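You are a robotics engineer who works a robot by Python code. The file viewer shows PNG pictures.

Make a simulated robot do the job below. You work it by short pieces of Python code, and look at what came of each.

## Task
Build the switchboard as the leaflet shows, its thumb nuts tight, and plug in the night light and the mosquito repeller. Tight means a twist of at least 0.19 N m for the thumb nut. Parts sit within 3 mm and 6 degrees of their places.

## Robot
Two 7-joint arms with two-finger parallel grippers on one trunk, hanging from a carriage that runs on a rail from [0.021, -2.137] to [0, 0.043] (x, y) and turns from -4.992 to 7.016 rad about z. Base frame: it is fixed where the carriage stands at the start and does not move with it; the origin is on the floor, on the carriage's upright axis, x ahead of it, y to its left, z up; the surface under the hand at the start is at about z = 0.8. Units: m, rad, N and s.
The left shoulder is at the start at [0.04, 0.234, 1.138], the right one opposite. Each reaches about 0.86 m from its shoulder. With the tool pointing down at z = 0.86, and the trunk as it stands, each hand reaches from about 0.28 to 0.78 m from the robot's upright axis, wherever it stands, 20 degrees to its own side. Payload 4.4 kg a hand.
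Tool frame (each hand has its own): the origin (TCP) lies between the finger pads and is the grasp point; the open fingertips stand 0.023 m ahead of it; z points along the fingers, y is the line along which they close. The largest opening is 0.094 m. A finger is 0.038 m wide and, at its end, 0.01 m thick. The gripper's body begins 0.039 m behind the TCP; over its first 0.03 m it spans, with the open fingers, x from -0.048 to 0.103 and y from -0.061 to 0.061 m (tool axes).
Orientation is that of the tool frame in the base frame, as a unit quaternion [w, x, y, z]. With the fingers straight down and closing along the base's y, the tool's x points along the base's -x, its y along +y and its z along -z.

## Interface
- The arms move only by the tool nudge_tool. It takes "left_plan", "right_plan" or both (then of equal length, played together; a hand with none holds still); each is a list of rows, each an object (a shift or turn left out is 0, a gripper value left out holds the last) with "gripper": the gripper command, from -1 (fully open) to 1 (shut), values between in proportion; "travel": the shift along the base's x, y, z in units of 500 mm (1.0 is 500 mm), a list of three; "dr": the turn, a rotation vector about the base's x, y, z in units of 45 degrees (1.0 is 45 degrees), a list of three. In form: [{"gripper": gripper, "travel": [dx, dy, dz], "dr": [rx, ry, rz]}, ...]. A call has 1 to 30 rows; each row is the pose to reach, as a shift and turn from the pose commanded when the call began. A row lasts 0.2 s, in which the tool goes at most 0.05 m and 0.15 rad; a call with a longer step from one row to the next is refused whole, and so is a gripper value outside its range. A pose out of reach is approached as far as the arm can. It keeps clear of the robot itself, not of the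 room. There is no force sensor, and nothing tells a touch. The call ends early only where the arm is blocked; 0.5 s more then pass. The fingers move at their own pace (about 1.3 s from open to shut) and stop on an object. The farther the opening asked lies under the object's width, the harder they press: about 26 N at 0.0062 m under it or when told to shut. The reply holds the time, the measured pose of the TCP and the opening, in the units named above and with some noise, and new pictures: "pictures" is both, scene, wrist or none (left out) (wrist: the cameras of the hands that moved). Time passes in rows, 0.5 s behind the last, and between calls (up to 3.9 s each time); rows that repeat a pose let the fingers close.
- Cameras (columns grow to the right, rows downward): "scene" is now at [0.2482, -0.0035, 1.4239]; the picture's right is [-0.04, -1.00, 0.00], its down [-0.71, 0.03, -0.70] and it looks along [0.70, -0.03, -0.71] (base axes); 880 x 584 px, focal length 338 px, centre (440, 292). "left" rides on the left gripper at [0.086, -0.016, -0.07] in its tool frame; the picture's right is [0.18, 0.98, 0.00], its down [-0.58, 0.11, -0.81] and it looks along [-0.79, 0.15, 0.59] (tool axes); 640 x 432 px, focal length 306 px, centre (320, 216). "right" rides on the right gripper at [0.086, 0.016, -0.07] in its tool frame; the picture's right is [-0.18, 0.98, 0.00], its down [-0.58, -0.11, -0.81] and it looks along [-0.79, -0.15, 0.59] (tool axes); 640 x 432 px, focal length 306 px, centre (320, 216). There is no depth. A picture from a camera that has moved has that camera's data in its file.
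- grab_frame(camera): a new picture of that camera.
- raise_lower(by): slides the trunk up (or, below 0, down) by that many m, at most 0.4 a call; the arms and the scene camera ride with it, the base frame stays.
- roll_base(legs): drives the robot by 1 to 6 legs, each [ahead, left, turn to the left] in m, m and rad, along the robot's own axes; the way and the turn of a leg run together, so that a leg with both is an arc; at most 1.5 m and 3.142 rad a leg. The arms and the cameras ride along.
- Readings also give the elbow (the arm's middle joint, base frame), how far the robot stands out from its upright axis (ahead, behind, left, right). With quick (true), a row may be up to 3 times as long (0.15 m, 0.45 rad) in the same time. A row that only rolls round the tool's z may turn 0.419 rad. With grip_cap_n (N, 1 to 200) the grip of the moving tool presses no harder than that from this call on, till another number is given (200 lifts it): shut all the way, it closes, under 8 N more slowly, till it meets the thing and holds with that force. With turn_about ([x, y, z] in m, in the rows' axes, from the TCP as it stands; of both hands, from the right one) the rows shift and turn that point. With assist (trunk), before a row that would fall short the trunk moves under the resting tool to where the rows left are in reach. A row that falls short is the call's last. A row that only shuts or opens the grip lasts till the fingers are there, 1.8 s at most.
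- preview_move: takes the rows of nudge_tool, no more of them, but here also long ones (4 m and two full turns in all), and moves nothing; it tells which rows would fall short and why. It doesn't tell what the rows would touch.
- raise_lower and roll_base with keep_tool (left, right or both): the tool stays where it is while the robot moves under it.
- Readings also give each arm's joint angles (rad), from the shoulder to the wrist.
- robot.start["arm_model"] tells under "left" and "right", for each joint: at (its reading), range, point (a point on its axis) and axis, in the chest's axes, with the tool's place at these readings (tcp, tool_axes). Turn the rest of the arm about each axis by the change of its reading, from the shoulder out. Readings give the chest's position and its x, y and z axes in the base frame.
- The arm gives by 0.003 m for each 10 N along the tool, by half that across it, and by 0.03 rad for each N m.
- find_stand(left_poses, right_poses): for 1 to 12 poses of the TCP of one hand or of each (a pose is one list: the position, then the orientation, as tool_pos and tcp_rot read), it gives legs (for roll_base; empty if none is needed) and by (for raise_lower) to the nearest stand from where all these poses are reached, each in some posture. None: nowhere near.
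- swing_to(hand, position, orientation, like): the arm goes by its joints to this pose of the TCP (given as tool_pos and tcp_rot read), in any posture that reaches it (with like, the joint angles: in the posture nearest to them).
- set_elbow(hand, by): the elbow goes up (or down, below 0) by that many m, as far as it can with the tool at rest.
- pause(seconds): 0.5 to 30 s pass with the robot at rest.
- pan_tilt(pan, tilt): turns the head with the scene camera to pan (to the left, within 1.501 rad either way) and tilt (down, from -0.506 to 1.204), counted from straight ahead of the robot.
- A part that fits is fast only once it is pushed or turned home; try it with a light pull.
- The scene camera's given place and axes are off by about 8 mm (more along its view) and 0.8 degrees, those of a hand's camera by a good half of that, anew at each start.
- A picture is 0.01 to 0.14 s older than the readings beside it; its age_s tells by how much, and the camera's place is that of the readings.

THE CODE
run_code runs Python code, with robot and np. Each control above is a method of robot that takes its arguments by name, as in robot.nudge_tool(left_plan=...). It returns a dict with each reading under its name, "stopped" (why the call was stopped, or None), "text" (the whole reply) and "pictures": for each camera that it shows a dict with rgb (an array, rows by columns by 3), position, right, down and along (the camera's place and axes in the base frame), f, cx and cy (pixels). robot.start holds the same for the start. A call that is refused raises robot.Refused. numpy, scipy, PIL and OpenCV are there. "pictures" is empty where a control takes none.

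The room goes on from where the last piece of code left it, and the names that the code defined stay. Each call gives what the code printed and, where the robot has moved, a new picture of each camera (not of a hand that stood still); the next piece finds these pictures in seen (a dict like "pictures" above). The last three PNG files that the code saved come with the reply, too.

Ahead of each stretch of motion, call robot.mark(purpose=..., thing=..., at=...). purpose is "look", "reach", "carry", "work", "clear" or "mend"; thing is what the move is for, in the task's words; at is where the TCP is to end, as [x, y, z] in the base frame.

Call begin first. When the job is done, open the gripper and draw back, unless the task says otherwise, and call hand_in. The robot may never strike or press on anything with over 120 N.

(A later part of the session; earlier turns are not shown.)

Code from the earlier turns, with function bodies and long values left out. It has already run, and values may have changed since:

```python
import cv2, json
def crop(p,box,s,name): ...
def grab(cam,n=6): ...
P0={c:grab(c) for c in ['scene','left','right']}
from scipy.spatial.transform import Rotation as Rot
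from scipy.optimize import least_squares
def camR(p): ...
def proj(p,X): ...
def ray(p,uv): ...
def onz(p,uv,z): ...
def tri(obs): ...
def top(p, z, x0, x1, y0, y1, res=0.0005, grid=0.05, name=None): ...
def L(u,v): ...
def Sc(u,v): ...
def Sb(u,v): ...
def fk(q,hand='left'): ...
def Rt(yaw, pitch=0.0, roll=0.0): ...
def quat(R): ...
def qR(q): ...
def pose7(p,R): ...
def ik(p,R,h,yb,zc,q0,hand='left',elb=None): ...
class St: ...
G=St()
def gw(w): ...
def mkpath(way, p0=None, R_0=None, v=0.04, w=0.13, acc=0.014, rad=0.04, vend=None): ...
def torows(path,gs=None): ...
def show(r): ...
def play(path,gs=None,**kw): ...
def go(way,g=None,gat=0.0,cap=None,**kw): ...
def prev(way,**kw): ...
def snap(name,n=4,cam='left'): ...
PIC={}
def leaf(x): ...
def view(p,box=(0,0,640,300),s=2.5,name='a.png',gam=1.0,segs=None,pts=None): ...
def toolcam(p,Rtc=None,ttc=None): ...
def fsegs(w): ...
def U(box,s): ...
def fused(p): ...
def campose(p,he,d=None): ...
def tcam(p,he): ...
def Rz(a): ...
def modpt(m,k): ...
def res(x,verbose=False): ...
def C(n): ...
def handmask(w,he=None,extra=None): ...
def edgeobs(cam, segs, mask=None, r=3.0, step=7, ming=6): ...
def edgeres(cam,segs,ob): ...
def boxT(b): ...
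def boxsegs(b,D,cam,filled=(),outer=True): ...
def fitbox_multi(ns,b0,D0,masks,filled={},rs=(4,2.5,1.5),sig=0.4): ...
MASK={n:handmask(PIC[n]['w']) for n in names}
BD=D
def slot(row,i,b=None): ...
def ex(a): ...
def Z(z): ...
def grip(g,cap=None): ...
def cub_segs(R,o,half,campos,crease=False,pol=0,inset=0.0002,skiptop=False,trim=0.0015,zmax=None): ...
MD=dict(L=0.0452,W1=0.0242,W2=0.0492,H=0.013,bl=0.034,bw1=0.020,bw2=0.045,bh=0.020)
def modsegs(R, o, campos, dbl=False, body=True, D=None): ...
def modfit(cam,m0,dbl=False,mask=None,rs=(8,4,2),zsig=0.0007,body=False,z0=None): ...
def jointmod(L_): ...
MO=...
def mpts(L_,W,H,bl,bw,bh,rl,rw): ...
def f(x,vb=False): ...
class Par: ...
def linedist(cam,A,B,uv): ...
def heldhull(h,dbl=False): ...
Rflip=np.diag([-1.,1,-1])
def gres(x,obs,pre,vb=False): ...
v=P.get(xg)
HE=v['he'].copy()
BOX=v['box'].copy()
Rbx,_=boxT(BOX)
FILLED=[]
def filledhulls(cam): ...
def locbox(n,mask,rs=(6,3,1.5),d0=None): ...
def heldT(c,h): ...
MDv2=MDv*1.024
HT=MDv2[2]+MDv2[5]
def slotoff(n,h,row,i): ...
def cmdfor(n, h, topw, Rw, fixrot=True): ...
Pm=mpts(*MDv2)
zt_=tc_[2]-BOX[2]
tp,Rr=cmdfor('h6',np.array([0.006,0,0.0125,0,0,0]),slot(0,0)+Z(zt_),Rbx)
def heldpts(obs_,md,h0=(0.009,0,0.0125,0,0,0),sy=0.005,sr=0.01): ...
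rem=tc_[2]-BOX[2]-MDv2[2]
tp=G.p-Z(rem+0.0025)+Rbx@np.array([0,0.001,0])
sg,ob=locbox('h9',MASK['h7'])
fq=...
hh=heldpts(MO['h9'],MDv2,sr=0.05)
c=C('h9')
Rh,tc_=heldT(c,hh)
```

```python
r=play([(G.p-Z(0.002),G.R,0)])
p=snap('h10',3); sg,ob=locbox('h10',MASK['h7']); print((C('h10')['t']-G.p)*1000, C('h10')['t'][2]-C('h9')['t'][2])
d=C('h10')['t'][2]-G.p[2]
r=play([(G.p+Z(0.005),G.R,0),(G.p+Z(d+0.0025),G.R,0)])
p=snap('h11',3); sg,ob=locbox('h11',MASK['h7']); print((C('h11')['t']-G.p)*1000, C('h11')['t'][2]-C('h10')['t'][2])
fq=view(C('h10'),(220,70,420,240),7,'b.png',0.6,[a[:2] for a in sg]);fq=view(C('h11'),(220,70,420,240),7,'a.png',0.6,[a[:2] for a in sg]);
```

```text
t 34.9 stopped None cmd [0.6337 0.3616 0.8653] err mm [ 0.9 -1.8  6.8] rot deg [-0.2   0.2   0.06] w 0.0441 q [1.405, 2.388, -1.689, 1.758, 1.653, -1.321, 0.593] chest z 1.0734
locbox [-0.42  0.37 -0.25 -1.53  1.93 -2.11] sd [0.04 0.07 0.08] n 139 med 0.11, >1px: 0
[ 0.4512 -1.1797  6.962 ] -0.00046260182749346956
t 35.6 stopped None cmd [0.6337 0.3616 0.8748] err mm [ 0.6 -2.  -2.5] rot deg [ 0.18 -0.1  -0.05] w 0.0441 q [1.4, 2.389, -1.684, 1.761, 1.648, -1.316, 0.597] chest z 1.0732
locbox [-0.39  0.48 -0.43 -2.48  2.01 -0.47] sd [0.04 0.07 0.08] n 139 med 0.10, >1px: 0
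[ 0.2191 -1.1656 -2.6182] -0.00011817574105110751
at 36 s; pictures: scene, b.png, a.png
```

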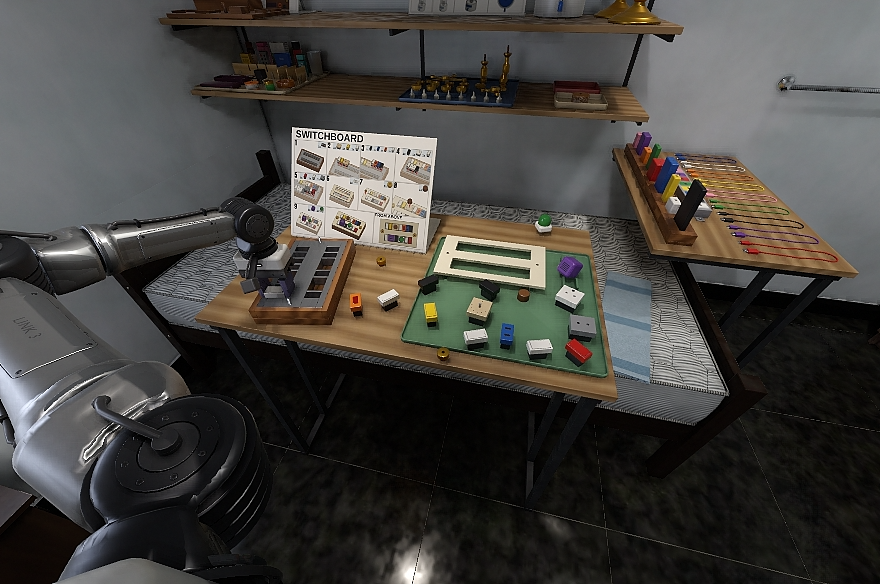

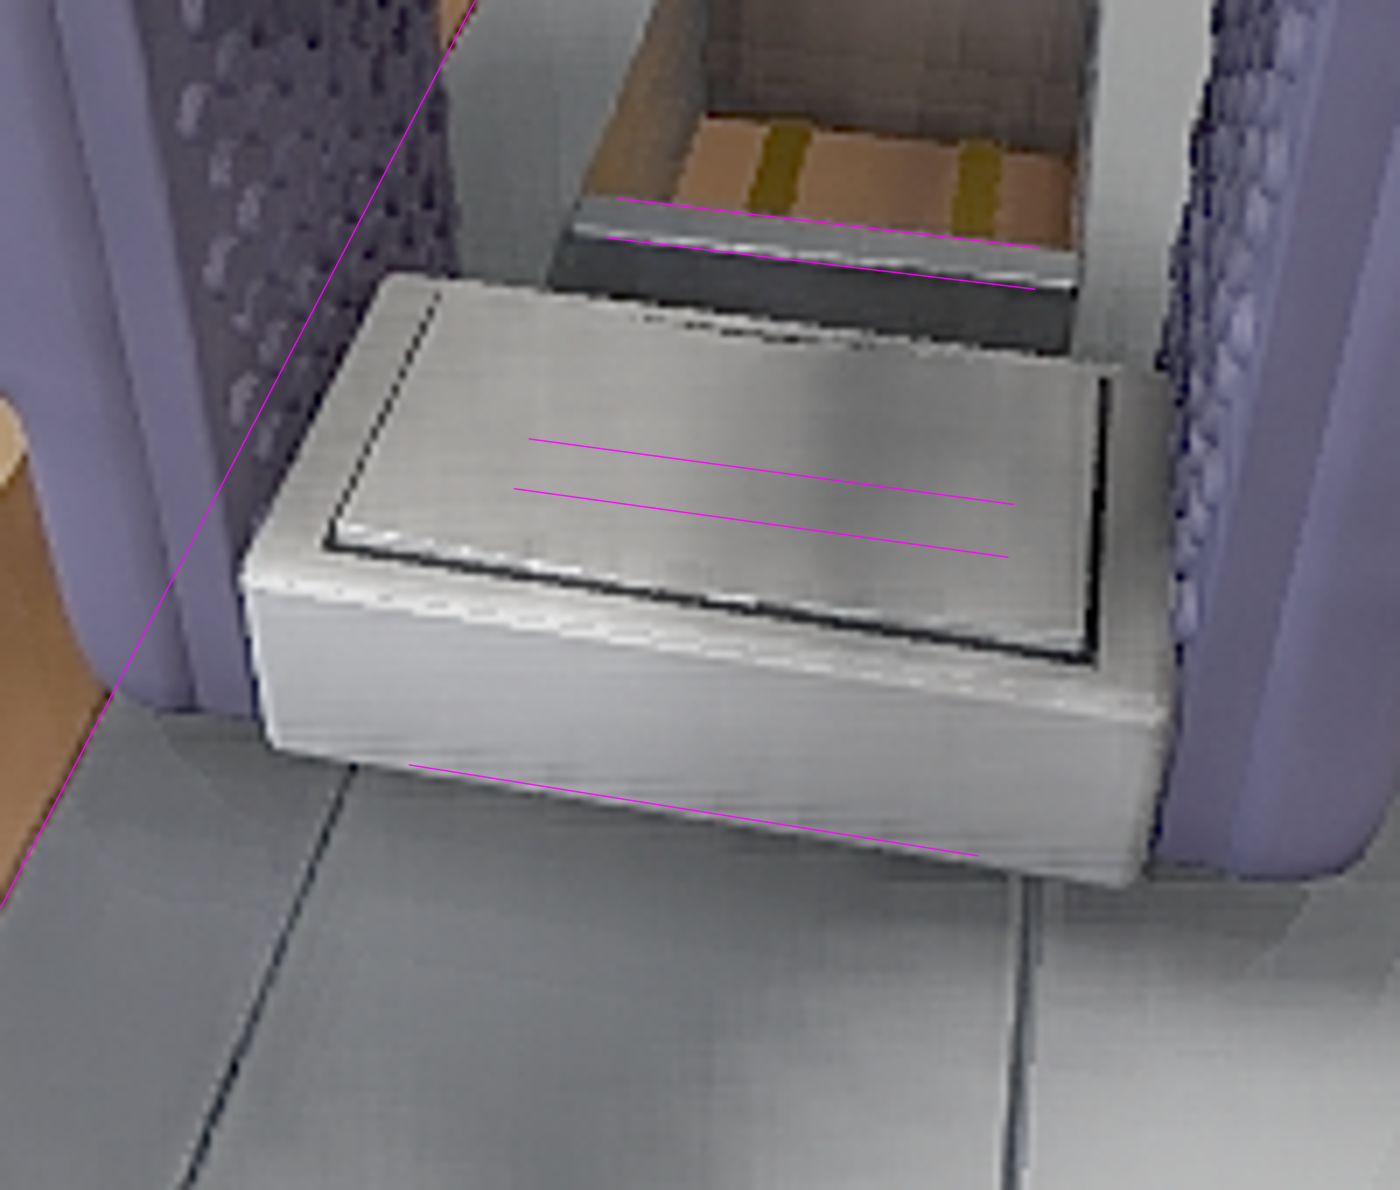

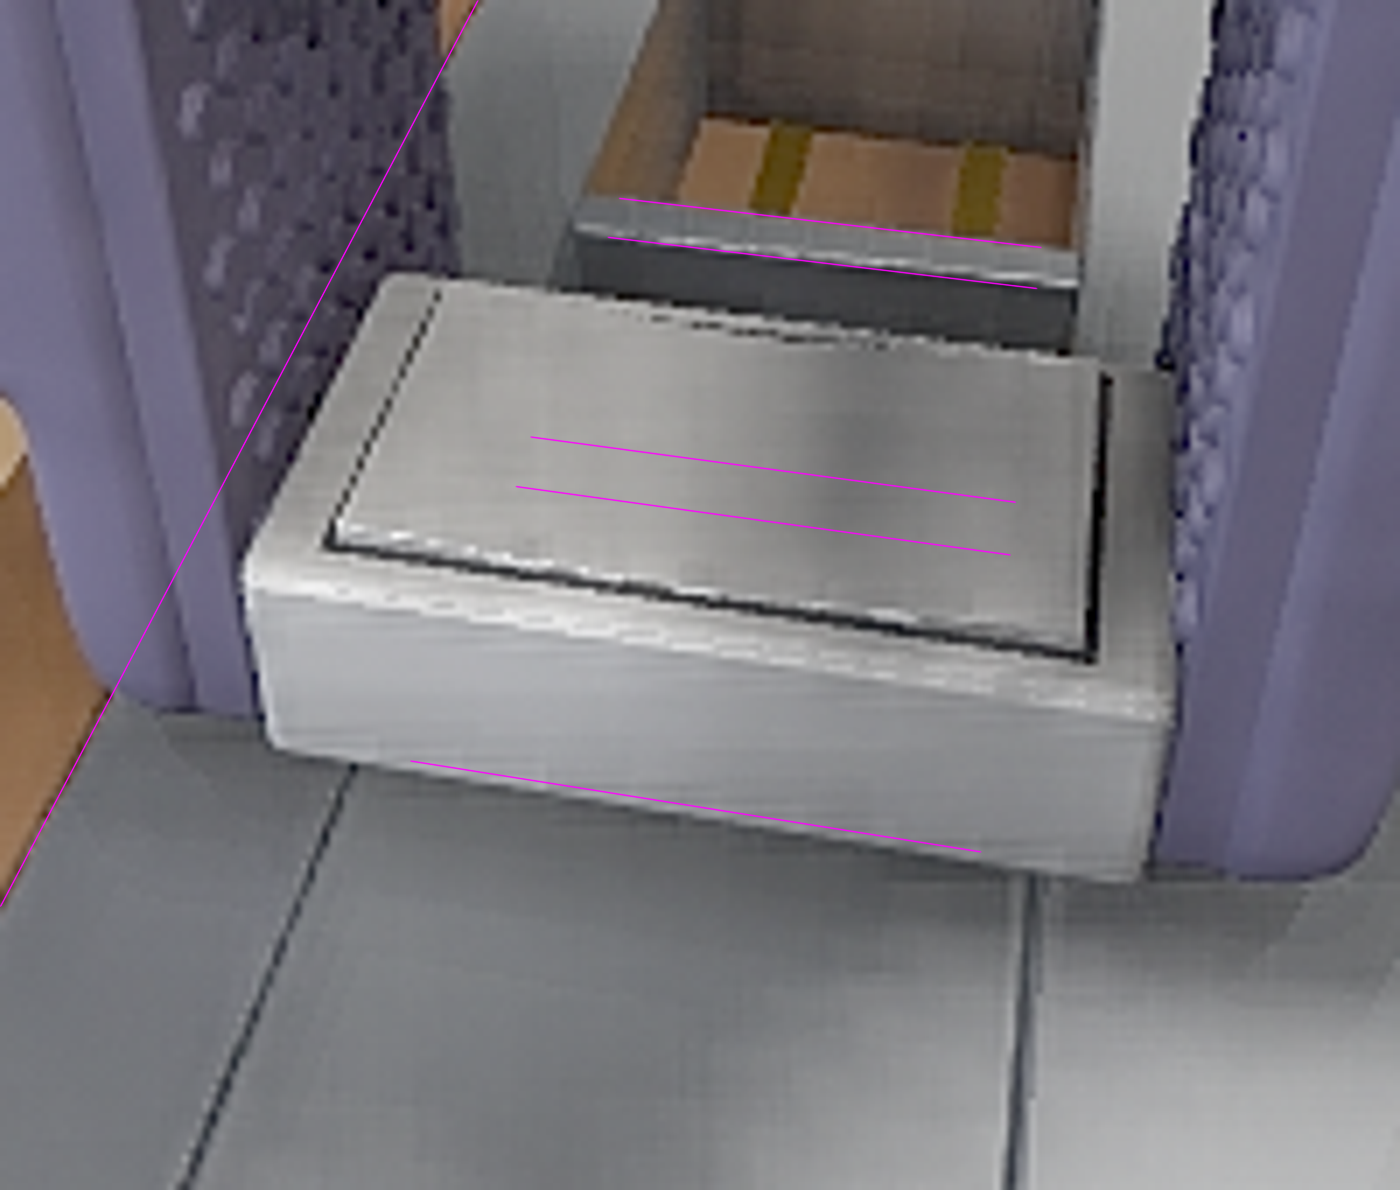

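```python
MO['h11']=[('FL',fq(390,268)),('NL',fq(243,578)),('NR',fq(1174,720)),('NLb',fq(270,748)),('NRb',fq(1138,886)),('rNL',fq(321,548)),('rNR',fq(1099,665))]
hh=heldpts(MO['h11'],MDv2,sr=0.05); e,rv=slotoff('h11',hh,0,0); c=C('h11'); Rh,tc_=heldT(c,hh); print('top rel slot',Rbx.T@(tc_-slot(0,0))*1000)
print({k:(Rbx.T@(tc_+Rh@np.array(Pm[k])-slot(0,0))*1000).round(1).tolist() for k in('NLb','NRb','FRb')})
# head camera: mount correction from two head poses
Sd=lambda u,v: np.array([230+u/4,200+v/4]); Rb_,ob_=boxT(BOX); a_,b_=BD['Lo']/2,BD['Wo']/2; hb=-0.045
bp={k:ob_+Rb_@np.array(q) for k,q in {'NLt':(-a_,b_,0),'NRt':(-a_,-b_,0),'FRt':(a_,-b_,0),'FLt':(a_,b_,0),'NLb':(-a_,b_,hb),'NRb':(-a_,-b_,hb)}.items()}
SP=[('s2',bp['NLt'],Sd(79,448)),('s2',bp['NRt'],Sd(392,452)),('s2',bp['FRt'],Sd(495,161)),('s2',bp['FLt'],Sd(250,159)),('s2',bp['NLb'],Sd(107,499)),('s2',bp['NRb'],Sd(408,501)),
('s2',v['wnut'],Sd(605,241)),('s2',v['whole'],Sd(871,217)),('s2',v['wwin1'],Sd(880,279)),('s2',v['wlBR'],Sd(782,213)),('s2',v['wlnut'],Sd(740,146)),
('s0',bp['NLt'],Sc(135,670)),('s0',bp['NRt'],Sc(605,566)),('s0',bp['FRt'],Sc(611,106)),('s0',bp['NLb'],Sc(188,727)),('s0',bp['NRb'],Sc(633,627)),('s0',v['wnut'],Sc(790,187)),('s0',v['wlBR'],Sc(1012,104)),('s0',v['whole'],Sb(181,389)),('s0',v['wwin1'],Sb(215,476))]
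ST=[(Sb(628,373),Sd(1228,264)),(Sb(326,947),Sd(854,612)),(Sb(833,484),Sd(1372,367)),(Sb(905,649),Sd(1391,496)),(Sb(596,131),Sd(1259,85))]
PIC['s0']=P0['scene']
def scam(p,x,d=np.zeros(6)):
    R=camR(p); q=dict(p); q['position']=p['position']+R@x[:3]+d[:3]; q['right'],q['down'],q['along']=(Rot.from_rotvec(d[3:]).as_matrix()@R@Rot.from_rotvec(x[3:6]).as_matrix()).T; return q
def f(x):
    cs={'s0':scam(PIC['s0'],x,x[6:12]),'s2':scam(PIC['s2'],x,x[12:18])}
    return np.r_[np.ravel([proj(cs[n],X)-uv for n,X,uv in SP])/0.4,np.ravel([[proj(cs['s0'],x[18+3*i:21+3*i])-a,proj(cs['s2'],x[18+3*i:21+3*i])-b] for i,(a,b) in enumerate(ST)])/0.4,x[:3]/0.006,x[3:6]/0.01,x[6:18]/np.array(([0.001]*3+[0.002]*3)*2),(x[23]-0.819)/0.002]
sol=least_squares(f,np.r_[np.zeros(18),np.ravel([onz(PIC['s0'],a,0.83) for a,b in ST])],x_scale=0.001); XS=sol.x; print(XS[:18],XS[18:].reshape(-1,3),np.abs(sol.fun).max()*0.4)
S0=scam(PIC['s0'],XS,XS[6:12]); S2=scam(PIC['s2'],XS,XS[12:18])
top(S0,0.8375,0.54,1.0,-0.36,0.26,0.0004,name='a.png');
```

```text
h [ 7.14 -0.1  10.85] [-0.82 -0.01 -0.53] [ 0.1  0.4  0.2  0.6 -0.   0.9 -0.4 -0.2  0.2 -0.5 -0.2 -0.8  0.1 -0.5 -0.  -0.1]
bottom rel slot mm [  0.97  -0.06 -21.86] rot deg [ 0.4  -1.02  0.15] tool-cmd [ 0.22 -1.17 -2.62]
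top rel slot [ 0.3417 -0.3047 13.6437]
{'NLb': [-11.4, 22.1, 0.2], 'NRb': [-11.3, -22.5, -0.1], 'FRb': [12.6, -22.5, 0.3]}
[ 0.0096  0.0001 -0.0057  0.0055 -0.0026 -0.0006 -0.0004 -0.0003 -0.0001 -0.0004 -0.0003  0.0003  0.0003  0.0001  0.0003  0.0004  0.0002 -0.0002] [[ 0.8999 -0.2104  0.8265]
 [ 0.5774 -0.0352  0.8191]
 [ 0.803  -0.2919  0.8392]
 [ 0.699  -0.296   0.8416]
 [ 1.0993 -0.2239  0.8441]] 1.0619990330744997
at 36 s; pictures: a.png
```

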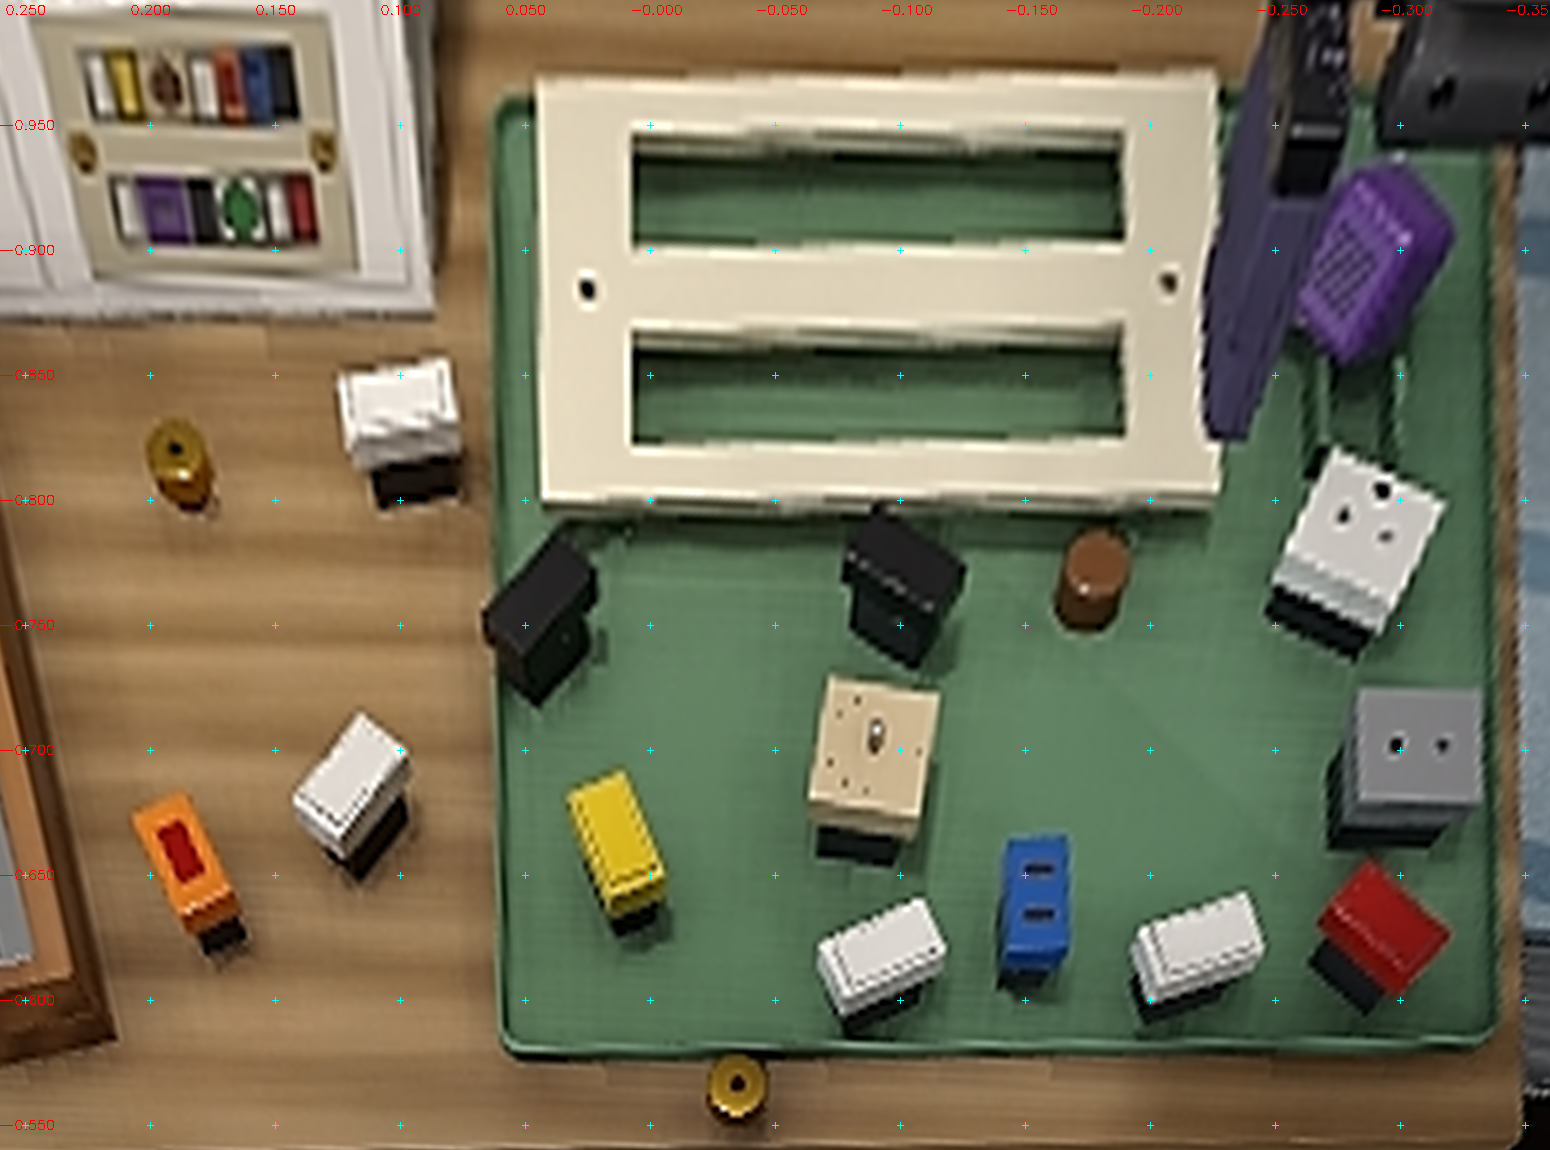

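```python
MD.update(L=MDv2[0],W1=MDv2[1],W2=MDv2[1]+0.025,H=MDv2[2],bl=MDv2[3],bw1=MDv2[4],bw2=MDv2[4]+0.025,bh=MDv2[5])
def modsegs(R,o,cl,dbl=False,body=True,D=None):
    D=MD if D is None else D; W=D['W2' if dbl else 'W1']; cp=o+R@cl
    S_=cub_segs(R,o-R[:,2]*D['H']/2,(W/2,D['L']/2,D['H']/2),cp,inset=0,trim=0.002)
    if body:
        B=cub_segs(R,o-R[:,2]*(D['H']+D['bh']/2),(D['bw2' if dbl else 'bw1']/2,D['bl']/2,D['bh']/2),cp,pol=0,inset=0,skiptop=True,zmax=0.001)
        # drop body edges hidden by the head
        for s_ in B:
            m_=R.T@((s_[0]+s_[1])/2-o); t=(-D['H']-m_[2])/(cl[2]-m_[2]); q=m_+t*(cl-m_)
            if abs(q[0])>W/2+0.001 or abs(q[1])>D['L']/2+0.001: S_.append(s_)
    return S_
def gradimg(rgb,sig=0.8):
    im=cv2.GaussianBlur((255*(rgb.astype(np.float32)/255)**0.6),(0,0),sig)
    return cv2.Sobel(im,cv2.CV_32F,1,0)/8,cv2.Sobel(im,cv2.CV_32F,0,1)/8
def segscore(cam,sg,gr,mask,shifts):
    A=np.array([s_[0] for s_ in sg]);B=np.array([s_[1] for s_ in sg]); f=np.linspace(0.05,0.95,8)
    X=(A[:,None]+(B-A)[:,None]*f[None,:,None]); d=proj(cam,B)-proj(cam,A); ln=np.linalg.norm(d,axis=1); n=np.stack([-d[:,1],d[:,0]],1)/ln[:,None]
    uv=proj(cam,X[None]+shifts[:,None,None,:]); h_,w_=gr[0].shape[:2]; u=np.clip(uv[...,0].astype(int),0,w_-1); v_=np.clip(uv[...,1].astype(int),0,h_-1)
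    g=np.linalg.norm(gr[0][v_,u]*n[None,:,None,0,None]+gr[1][v_,u]*n[None,:,None,1,None],axis=-1); g=np.sqrt(np.minimum(g,25))
    ok=(uv[...,1]>1)&(uv[...,0]>1)&(uv[...,0]<w_-1)
    if mask is not None: ok&=mask[v_,u]==0
    g=np.where(ok,g,1.5); return (g.mean(2)*np.sqrt(ln)[None]).sum(1)/np.sqrt(ln).sum()
def modfit(cam,m0,dbl=False,mask=None,rng=0.008,arng=6,zsig=0.0005,rs=(2.5,1.5),st=0.0005):
    x=np.array(m0,float); z0=x[2]; gr=gradimg(cam['rgb']); gg=np.arange(-rng,rng+1e-9,st); sh=np.array([[a,b,0] for a in gg for b in gg]); best=(-1,)
    for da in np.radians(np.arange(-arng,arng+0.1,1.0)):
        R=Rz(x[3]+da); sc=segscore(cam,modsegs(R,x[:3],R.T@(cam['position']-x[:3]),dbl),gr,mask,sh); i=sc.argmax()
        if sc[i]>best[0]: best=(sc[i],sh[i],da)
    x[:3]+=best[1]; x[3]+=best[2]
    for r_ in rs:
        cl=Rz(x[3]).T@(cam['position']-x[:3]); sg=lambda x:modsegs(Rz(x[3]),x[:3],cl,dbl); ob=edgeobs(cam,sg(x),mask,r_,ming=4,step=5)
        def f(x):
            e=edgeres(cam,sg(x),ob)/0.6; return np.r_[e/(1+(e/1.2)**2)**0.35,(x[2]-z0)/zsig]
        x=least_squares(f,x,x_scale=0.001).x
    e=edgeres(cam,sg(x),ob); print('modfit',x[:3],'yaw %.2f'%np.degrees(x[3]),'score %.2f n'%best[0],len(ob),'med %.2f'%np.median(abs(e)),'moved',((x[:3]-m0[:3])*1000).round(1))
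    return x,sg(x),ob
def fmask(w): return cv2.erode(handmask(w+0.002),np.ones((5,5),np.uint8))
def heldfit(n,h0,dbl=False,zsig=0.0003,rs=(2.5,1.5)):
    tc=tcam(PIC[n],HE); h=np.array(h0,float); RH=lambda h:Rot.from_rotvec([h[5],h[3],h[4]]).as_matrix()@Rflip
    for r_ in rs:
        cl=RH(h).T@(tc['position']-h[:3]); sg=lambda h:modsegs(RH(h),h[:3],cl,dbl); ob=edgeobs(tc,sg(h),None,r_,ming=4,step=5)
        def f(h):
            e=edgeres(tc,sg(h),ob)/0.6; return np.r_[e/(1+(e/1.2)**2)**0.35,(h[2]-h0[2])/zsig,h[1]/0.0005,(h[3]-h0[3])/0.005,h[4]/0.005,h[5]/0.01]
        h=least_squares(f,h,x_scale=0.001).x
    e=edgeres(tc,sg(h),ob); print('held',(h[:3]*1000).round(2),np.degrees(h[3:]).round(2),'n',len(ob),'med %.2f'%np.median(abs(e))); return h,sg(h),ob
def intool(c,m): 
    h=c['R'].T@(m[:3]-c['t']); rv=Rot.from_matrix(c['R'].T@Rz(m[3])@Rflip).as_rotvec(); print('in tool mm',(h*1000).round(2),'rot',np.degrees(rv).round(2)); return h,rv
for zs in (0.0005,0.01):
    m,sg,ob=modfit(C('l6'),np.array([0.803,0.131,0.8355,0.15]),mask=fmask(0.06),zsig=zs); intool(C('l6'),m)
    m4,_,_=modfit(C('l4'),np.array([0.84,0.103,0.8355,0.15]),mask=fmask(0.068),zsig=zs)
view(C('l6'),(230,60,410,210),4,'a.png',0.6,[a[:2] for a in sg],[o[2] for o in ob])
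heldpts(MO['h1'],MDv2)
for zs in (0.0003,0.01): h,sg,ob=heldfit('h1',[0.0075,0,0.014,0,0,0],zsig=zs)
view(tcam(PIC['h1'],HE),(230,60,410,210),4,'b.png',0.6,[a[:2] for a in sg],[o[2] for o in ob]);
```

```text
modfit [0.8018 0.1341 0.8355] yaw 9.35 score 4.39 n 85 med 0.15 moved [-1.2  3.1 -0. ]
in tool mm [ 9.13  1.14 11.9 ] rot [-0.06  0.03 -0.07]
modfit [0.8429 0.101  0.8353] yaw 9.84 score 4.65 n 59 med 0.18 moved [ 2.9 -2.  -0.2]
modfit [0.8018 0.1341 0.8355] yaw 9.35 score 4.39 n 85 med 0.15 moved [-1.2  3.1 -0. ]
in tool mm [ 9.13  1.15 11.9 ] rot [-0.06  0.03 -0.07]
modfit [0.843  0.101  0.8352] yaw 9.83 score 4.65 n 59 med 0.17 moved [ 3.  -2.  -0.3]
h [ 7.3  -0.02 14.46] [ 0.34  0.03 -0.03] [-0.2  0.2  0.   0.6 -0.2  0.6 -0.1 -0.6  0.4 -0.1 -0.3  0.1  0.3  0.   0.3 -0.5 -0.2 -0.4  0.1 -0. ]
held [ 7.37 -0.06 14.45] [0.4  0.14 0.09] n 84 med 0.21
held [ 7.27 -0.05 14.59] [0.42 0.11 0.05] n 84 med 0.20
at 36 s; pictures: a.png, b.png
```

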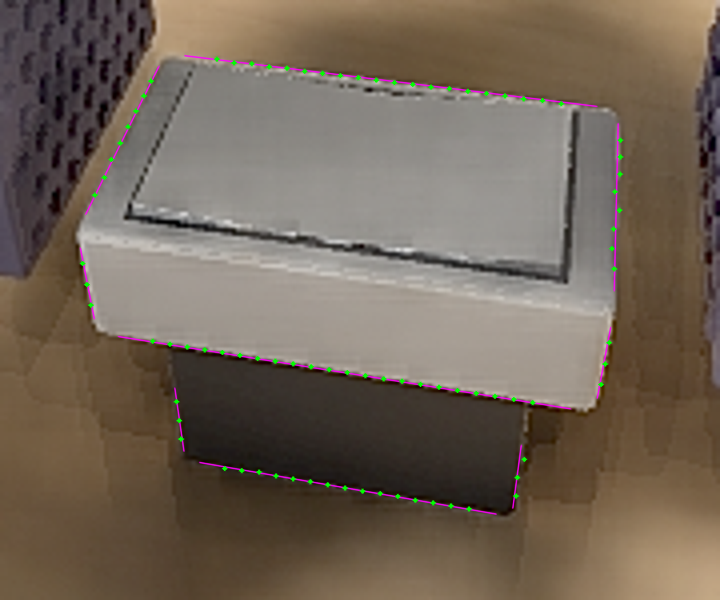

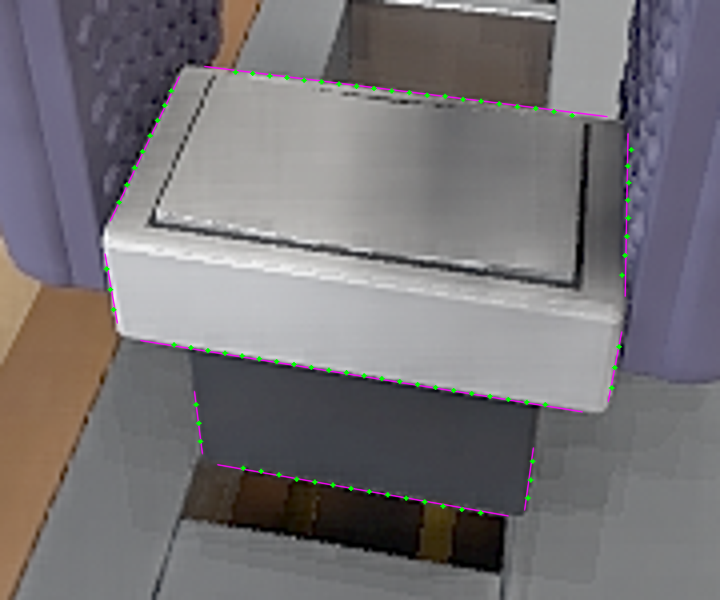

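```python
FILLED.append((0,0))
ZM=0.8375
MODS={'yellow':(0.667,0.0143,ZM,-70.4),'tan':(0.702,-0.0898,ZM,-9),'whiteB':(0.691,0.1196,0.8355,49.4),'orange':(0.659,0.187,0.8355,-66),'blue':(0.6424,-0.1545,ZM,-91),
'black1':(0.764,0.0444,ZM,46),'black2':(0.777,-0.102,ZM,-32),'whiteC':(0.622,-0.0924,ZM,23),'whiteD':(0.6255,-0.219,ZM,17),'red':(0.632,-0.295,ZM,-41),'grey':(0.7024,-0.3076,ZM,-90),'wsock':(0.790,-0.287,ZM,-115.5)}
NAME={'yellow':'yellow switch','tan':'fan regulator','whiteB':'white switch','orange':'orange indicator','blue':'blue USB module','black1':'black blank','black2':'black blank','whiteC':'white switch','whiteD':'white switch','red':'red module','grey':'grey socket','wsock':'white socket'}
DBL={'tan','grey','wsock'}
J=St(); J.k=0
def nm(): J.k+=1; return 'p%d'%J.k
def zoom(c,sg,ob,center,name,half=(95,80),s=3.5,gam=0.6):
    u=proj(c,center); x0=int(np.clip(u[0]-half[0],0,640-2*half[0])); y0=int(np.clip(u[1]-half[1],0,432-2*half[1]))
    return view(c,(x0,y0,x0+2*half[0],y0+2*half[1]),s,name,gam,None if sg is None else [a[:2] for a in sg],None if ob is None else [o[2] for o in ob])
def xoff(key): return 0.019+0.0015-MD['W2' if key in DBL else 'W1']/2
def approach(key,release=True,lift=0.915,wrel=0.053,via=()):
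    m=np.array(MODS[key],float); m[3]=np.radians(m[3]); J.key=key; J.m=m; J.dbl=key in DBL
    gp=m[:3]+xoff(key)*ex(m[3])+Z(0.0125); hv=gp+Z(0.042); Rg=Rt(np.degrees(m[3]))
    if release:
        robot.mark(purpose='clear',thing=J.prev,at=list(map(float,np.r_[G.p[:2],lift])))
        grip(gw(wrel))
    robot.mark(purpose='reach',thing=NAME[key],at=list(map(float,gp)))
    way=[(np.r_[G.p[:2],lift],G.R)]+list(via)+[(np.r_[hv[:2],lift],Rg),(hv,Rg)]
    r=go(way,g=gw(0.062),gat=1.0,v=0.045,rad=0.03)
    n=nm(); snap(n,4); c=C(n); J.m,sg,ob=modfit(c,m,J.dbl,fmask(0.062),zsig=0.002); intool(c,J.m); J.n=n; zoom(c,sg,ob,J.m[:3]-Z(0.015),'a.png')
J.prev='white switch'
approach('yellow')
```

```text
t 36.5 stopped None cmd [0.6337 0.3616 0.8748] err mm [-0.7 -2.   0. ] rot deg [ 0.19 -0.21 -0.05] w 0.0529 q [1.398, 2.391, -1.679, 1.765, 1.648, -1.319, 0.599] chest z 1.0737
t 40.2 stopped None cmd [0.6699 0.0063 0.892 ] err mm [-0.3 -0.4  1.1] rot deg [-0.06  0.32 -0.06] w 0.0618 q [1.243, 1.707, -1.321, 1.906, 1.592, -1.484, -0.007] chest z 1.0688
modfit [0.6651 0.0122 0.8397] yaw -68.28 score 4.31 n 70 med 0.15 moved [-1.9 -2.1  2.2]
in tool mm [ 7.82 -2.2  53.82] rot [-0.21  0.02 -2.18]
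at 40 s; pictures: scene, left, a.png
```

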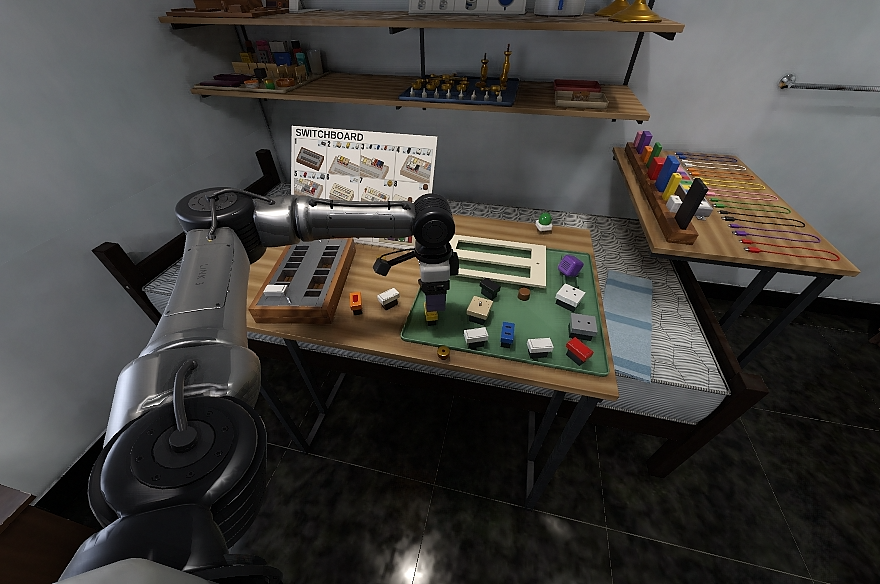

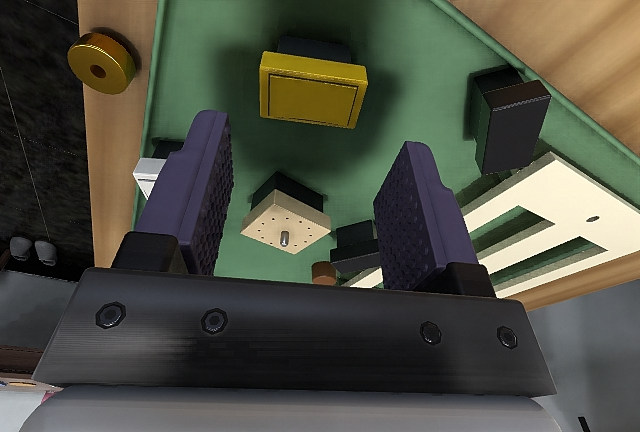

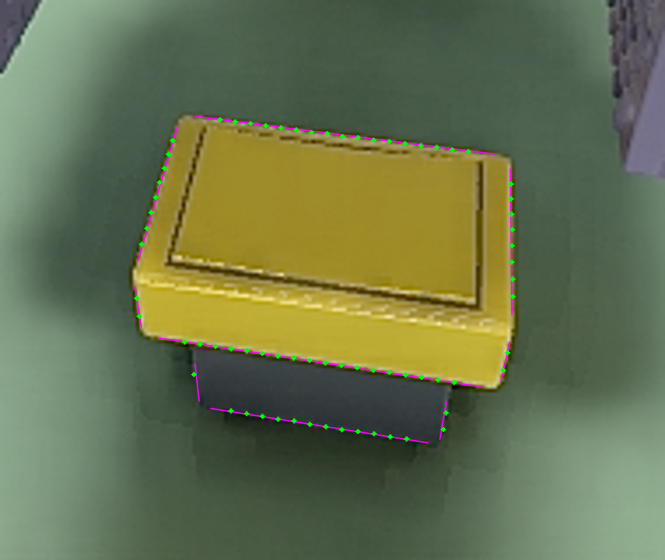

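```python
ZM=0.8395
for k in MODS:
    if MODS[k][2]>0.837: MODS[k]=(MODS[k][0]-0.001,MODS[k][1],ZM,MODS[k][3])
OFFB=np.array([-0.0002,-0.0015,-0.0003])
def descend():
    c=C(J.n); m=J.m; off=G.p-c['t']; off=np.clip(off,-0.0015,0.0015)*0.7
    gp=m[:3]+xoff(J.key)*ex(m[3])+Z(0.013)+off; yaw_err=Rot.from_matrix(c['R']@G.R.T).as_rotvec()[2]; Rg=Rt(np.degrees(m[3]-yaw_err))
    robot.mark(purpose='reach',thing=NAME[J.key],at=list(map(float,gp)))
    r=go([(np.r_[gp[:2],gp[2]+0.02],Rg),(gp,Rg)],v=0.02,acc=0.010,vend=0.006,rad=0.015)
    n=nm(); snap(n,3); c=C(n); J.m,sg,ob=modfit(c,m,J.dbl,fmask(0.062),zsig=0.003,rng=0.004,arng=2); J.h,rv=intool(c,J.m); J.n=n; zoom(c,sg,ob,J.m[:3]-Z(0.015),'b.png',s=3)
    e=edgeres(c,sg,ob)
    return len(ob)>45 and np.median(abs(e))<0.4 and abs(J.h[1])<0.003 and abs(rv[2])<0.05
def carry(row,i,lift=0.935,via=()):
    h=J.h.copy(); J.slot=(row,i); d=np.array([xoff(J.key),0,0.013])-h; adj=np.zeros(3)
    if d[0]>0.001 or d[0]<-0.002: adj[0]=-d[0]
    if abs(d[2])>0.0015: adj[2]=-d[2]
    if abs(h[1])>0.0015: adj[1]=h[1]
    if adj.any():
        tp=G.p+G.R@adj; h=h-adj; r=play([(tp,G.R,0),(tp,G.R,0)],[G.g,1.0])
    else: r=grip(1.0)
    if not 0.043<r['left_width']<0.046: print('BAD GRIP'); return False
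    Rb=Rt(np.degrees(BOX[3])+0.2); hv=slot(row,i)+(h[0]+0.0008)*ex(BOX[3])+Z(HT+h[2]+0.007)-OFFB
    robot.mark(purpose='carry',thing=NAME[J.key],at=list(map(float,hv-Z(0.029))))
    r=go([(np.r_[G.p[:2],lift],G.R)]+list(via)+[(np.r_[hv[:2],lift],Rb),(hv,Rb)],v=0.045,vend=0.008,rad=0.025)
    n=nm(); snap(n,4); J.n=n; J.hh,sgh,obh=heldfit(n,[h[0],0,h[2],0,0,0],J.dbl,zsig=0.0005,rs=(3,2,1.5))
    J.mask=handmask(0.0441,extra=heldhull(J.hh,J.dbl)); sg,ob=locbox(n,J.mask); J.e,J.rv=slotoff(n,J.hh,row,i)
    c=C(n); tr=lambda X:c['t']+c['R']@X
    view(c,(180,20,460,240),3.5,'a.png',0.6,[a[:2] for a in sg]+[(tr(a[0]),tr(a[1])) for a in sgh],[o[2] for o in ob+obh]); return True
if descend(): carry(0,1)
else: print('NOT OK')
```

```text
t 41.4 stopped None cmd [0.6682 0.0047 0.8516] err mm [2.3 0.2 0.1] rot deg [-0.09  0.06 -0.02] w 0.0618 q [1.178, 1.691, -1.379, 1.899, 1.553, -1.367, 0.04] chest z 1.0689
modfit [0.6666 0.0126 0.8393] yaw -68.17 score 4.26 n 85 med 0.22 moved [ 1.5  0.4 -0.3]
in tool mm [ 8.91 -0.55 12.56] rot [-0.13  0.01 -0.1 ]
t 42.6 stopped None cmd [0.6682 0.0047 0.8516] err mm [2.6 0.1 0.3] rot deg [-0.09  0.06 -0.02] w 0.044 q [1.178, 1.691, -1.379, 1.897, 1.553, -1.367, 0.04] chest z 1.0689
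t 46.7 stopped None cmd [0.6607 0.368  0.903 ] err mm [ 2.5 -0.3  0.8] rot deg [ 0.03 -0.23 -0.18] w 0.044 q [1.326, 2.339, -1.58, 1.649, 1.726, -1.372, 0.531] chest z 1.0663
held [ 9.04 -0.04 12.94] [ 0.7   0.1  -0.11] n 82 med 0.28
locbox [-0.94  0.03 -1.18 -0.69  0.57 -2.2 ] sd [0.07 0.07 0.08] n 156 med 0.06, >1px: 0
bottom rel slot mm [1.93 1.04 6.41] rot deg [ 0.07  0.6  -0.23] tool-cmd [ 1.15 -0.15 -0.49]
at 47 s; pictures: scene, left, b.png, a.png
```

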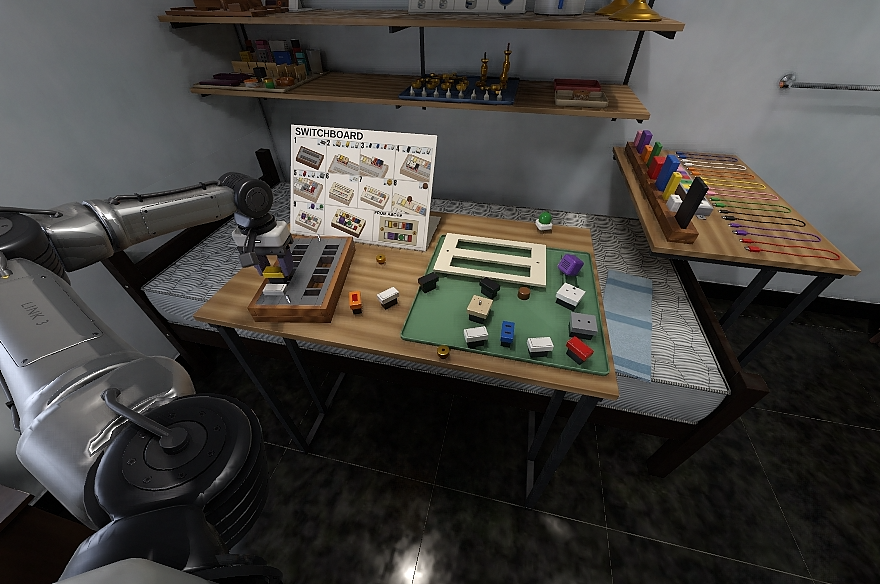

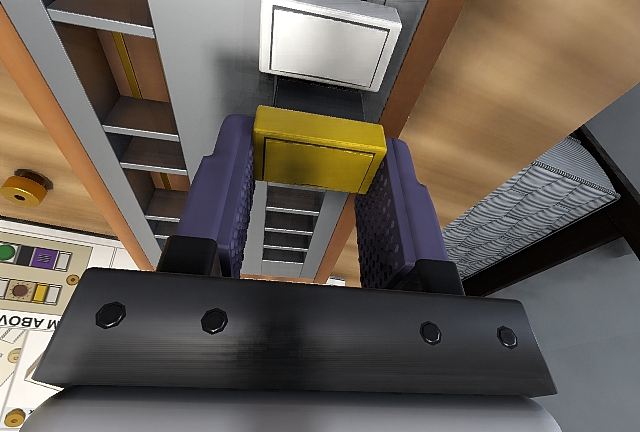

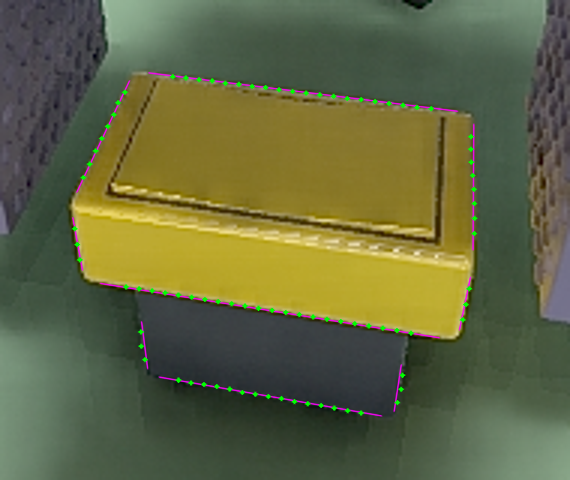

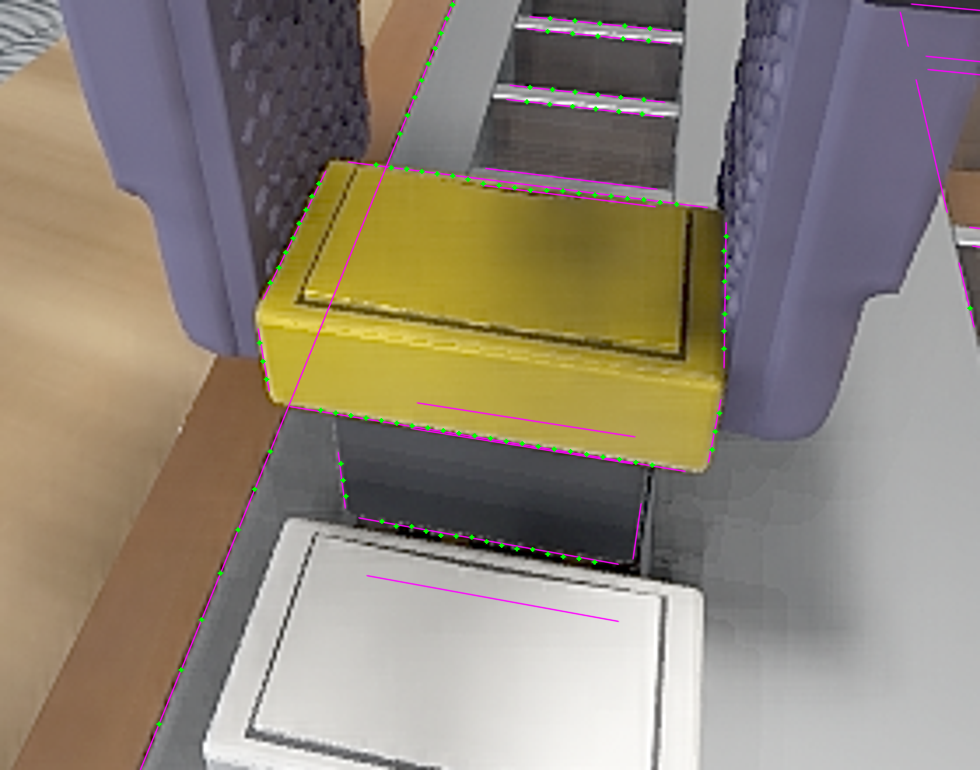

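```python
def seated(n,row,i,mask,dbl=False,zsig=0.003):
    c=C(n); x=np.r_[slot(row,i)+Z(MD['H']),BOX[3]]; z0=x[2]
    for r_ in(2.5,1.5):
        cl=Rz(x[3]).T@(c['position']-x[:3]); sg=lambda x:modsegs(Rz(x[3]),x[:3],cl,dbl,body=False); ob=edgeobs(c,sg(x),mask,r_,ming=4,step=5)
        def f(x):
            e=edgeres(c,sg(x),ob)/0.6; return np.r_[e/(1+(e/1.2)**2)**0.35,(x[2]-z0)/zsig]
        x=least_squares(f,x,x_scale=0.001).x
    print('seated',(row,i),(Rbx.T@(x[:3]-slot(row,i))*1000).round(2),'yaw %.2f'%np.degrees(x[3]-BOX[3]),len(ob)); return x,sg(x),ob
seated(J.n,0,0,None); seated(J.n,0,0,None,zsig=0.0001)
def enter(aim=0.0002,depth=0.005):
    hh=J.hh.copy(); hh[3]*=0.3; hh[5]*=0.3; e,rv=slotoff(J.n,hh,*J.slot)
    t1=G.p-Rbx@np.array([e[0]-aim,e[1],0.0]); Rr=Rz(-rv[2]*0.7)@G.R; t1=t1+ (Rz(-rv[2]*0.7)-np.eye(3))@(hh[0]*ex(BOX[3])); dz=e[2]+depth
    robot.mark(purpose='carry',thing=NAME[J.key],at=list(map(float,t1-Z(e[2]+MD['bh']))))
    r=play([(t1-Z(min(0.002,e[2]-0.003)),Rr,0),(t1-Z(e[2]-0.002),Rr,0),(t1-Z(e[2]+0.001),Rr,0),(t1-Z(dz),Rr,0)])
    off0=C(J.n)['t']-PIC[J.n]['cmd'][0]; n=nm(); snap(n,3); locbox(n,J.mask); J.e,_=slotoff(n,hh,*J.slot); J.n=n; J.off0=off0
    print('deflection mm',((C(n)['t']-G.p-off0)*1000).round(2)); return J.e[2]<-depth+0.002
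ok=enter(); print(ok)
zoom(C(J.n),None,None,slot(*J.slot)+Z(0.015),'a.png');
```

```text
seated (0, 0) [-0.48 -0.39 14.5 ] yaw -0.10 46
seated (0, 0) [ 0.08 -0.38 13.5 ] yaw -0.02 46
bottom rel slot mm [2.23 0.99 6.41] rot deg [-0.    0.11 -0.23] tool-cmd [ 1.15 -0.15 -0.49]
t 47.9 stopped None cmd [0.6589 0.3666 0.8916] err mm [ 1.2 -1.  -0.1] rot deg [ 0.03 -0.23 -0.34] w 0.044 q [1.333, 2.339, -1.607, 1.665, 1.716, -1.347, 0.543] chest z 1.0663
locbox [-0.47  0.13  0.41 -0.8   1.06 -3.04] sd [0.07 0.06 0.07] n 166 med 0.07, >1px: 0
bottom rel slot mm [-0.45 -0.75 -3.6 ] rot deg [-0.01  0.07 -0.19] tool-cmd [ 0.65 -1.04  0.91]
deflection mm [-0.5  -0.89  1.4 ]
True
at 48 s; pictures: scene, left, a.png
```

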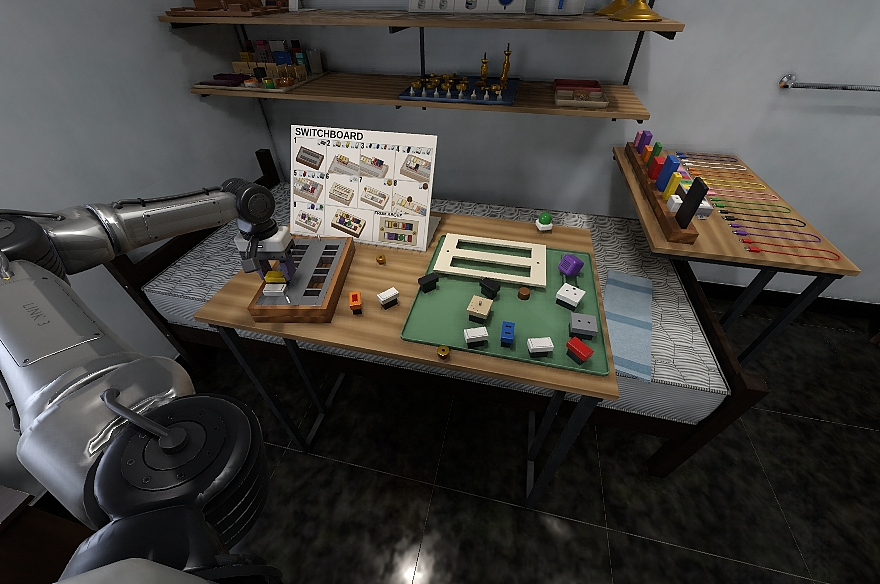

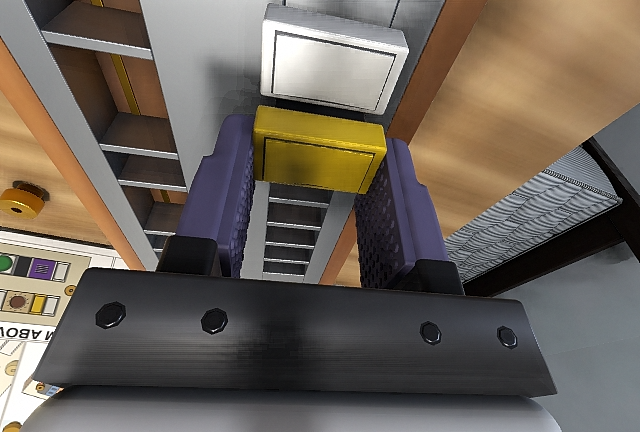

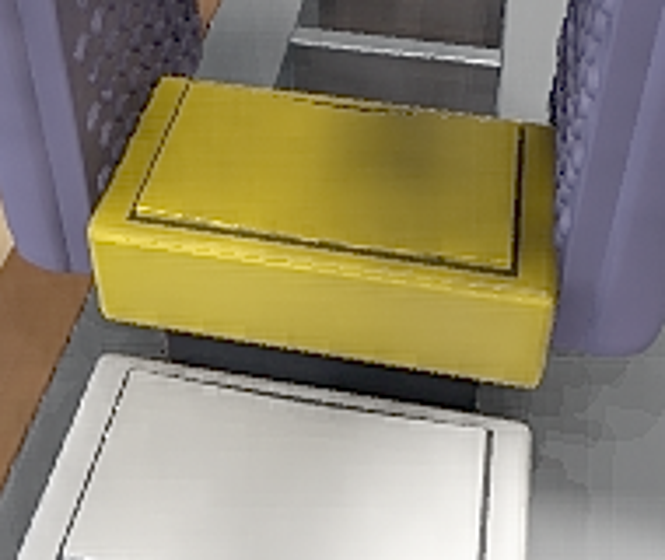

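```python
def push(aim=0.0003,over=0.0065,pull=0.0015):
    e=J.e; c=C(J.n); defl=max(0,(c['t']-G.p)[2]-0.0)
    t1=G.p-Rbx@np.array([e[0]-aim,e[1],0.0]); rem=MD['bh']+e[2]; zs=c['t'][2]-rem   # true TCP height when seated
    robot.mark(purpose='work',thing=NAME[J.key],at=list(map(float,np.r_[t1[:2],zs])))
    zz=list(np.linspace(G.p[2],zs-over,7)[1:])+[zs-over,zs-over/2,zs+pull]
    r=play([(np.r_[t1[:2],z],G.R,0) for z in zz])
    n=nm(); snap(n,3); sg,ob=locbox(n,J.mask); J.n=n
    h0=J.hh.copy(); hh,sgh,obh=heldfit2(n,h0); c=C(n); Rh,tc_=heldT(c,hh); print('top rel slot',(Rbx.T@(tc_-slot(*J.slot))*1000).round(2),'tool-cmd',((c['t']-G.p)*1000).round(2))
    tr=lambda X:c['t']+c['R']@X
    view(c,(200,20,440,220),3.5,'a.png',0.6,[(tr(a[0]),tr(a[1])) for a in sgh],[o[2] for o in obh])
def heldfit2(n,h0):
    # held module with the body hidden and the lower front edge possibly hidden by the neighbour
    tc=tcam(PIC[n],HE); h=np.array(h0,float); RH=lambda h:Rot.from_rotvec([h[5],h[3],h[4]]).as_matrix()@Rflip; W=MD['W2' if J.dbl else 'W1']/2; L_=MD['L']/2
    def sg(h):
        R=RH(h); P_=lambda a,b,c:h[:3]+R@np.array([a,b,c])
        return [(P_(W,-L_+.002,0),P_(W,L_-.002,0),R[:,0],0),(P_(-W+.002,L_,0),P_(W-.002,L_,0),R[:,1],0),(P_(-W+.002,-L_,0),P_(W-.002,-L_,0),-R[:,1],0)]
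    for r_ in (4,2.5,1.5):
        ob=edgeobs(tc,sg(h),None,r_,ming=4,step=5)
        def f(h):
            e=edgeres(tc,sg(h),ob)/0.6; return np.r_[e/(1+(e/1.2)**2)**0.35,(h[0]-h0[0])/0.0002,(h[2]-h0[2])/0.003,h[1]/0.0005,(h[3]-h0[3])/0.002,h[4]/0.003,h[5]/0.02]
        h=least_squares(f,h,x_scale=0.001).x
    print('held2',(h[:3]*1000).round(2),np.degrees(h[3:]).round(2)); return h,sg(h),ob
push()
```

```text
t 49.9 stopped None cmd [0.6595 0.3675 0.8755] err mm [ 1.5 -1.3 -1.4] rot deg [-0.08 -0.35 -0.34] w 0.044 q [1.386, 2.328, -1.672, 1.656, 1.681, -1.321, 0.543] chest z 1.0717
locbox [-0.83  0.8  -0.02 -1.64  2.07 -2.33] sd [0.08 0.04 0.05] n 148 med 0.09, >1px: 0
held2 [ 9.    0.02 12.87] [ 0.7   0.   -0.04]
top rel slot [ 0.16  0.51 13.5 ] tool-cmd [ 0.33 -0.63 -1.46]
at 50 s; pictures: scene, left, a.png
```

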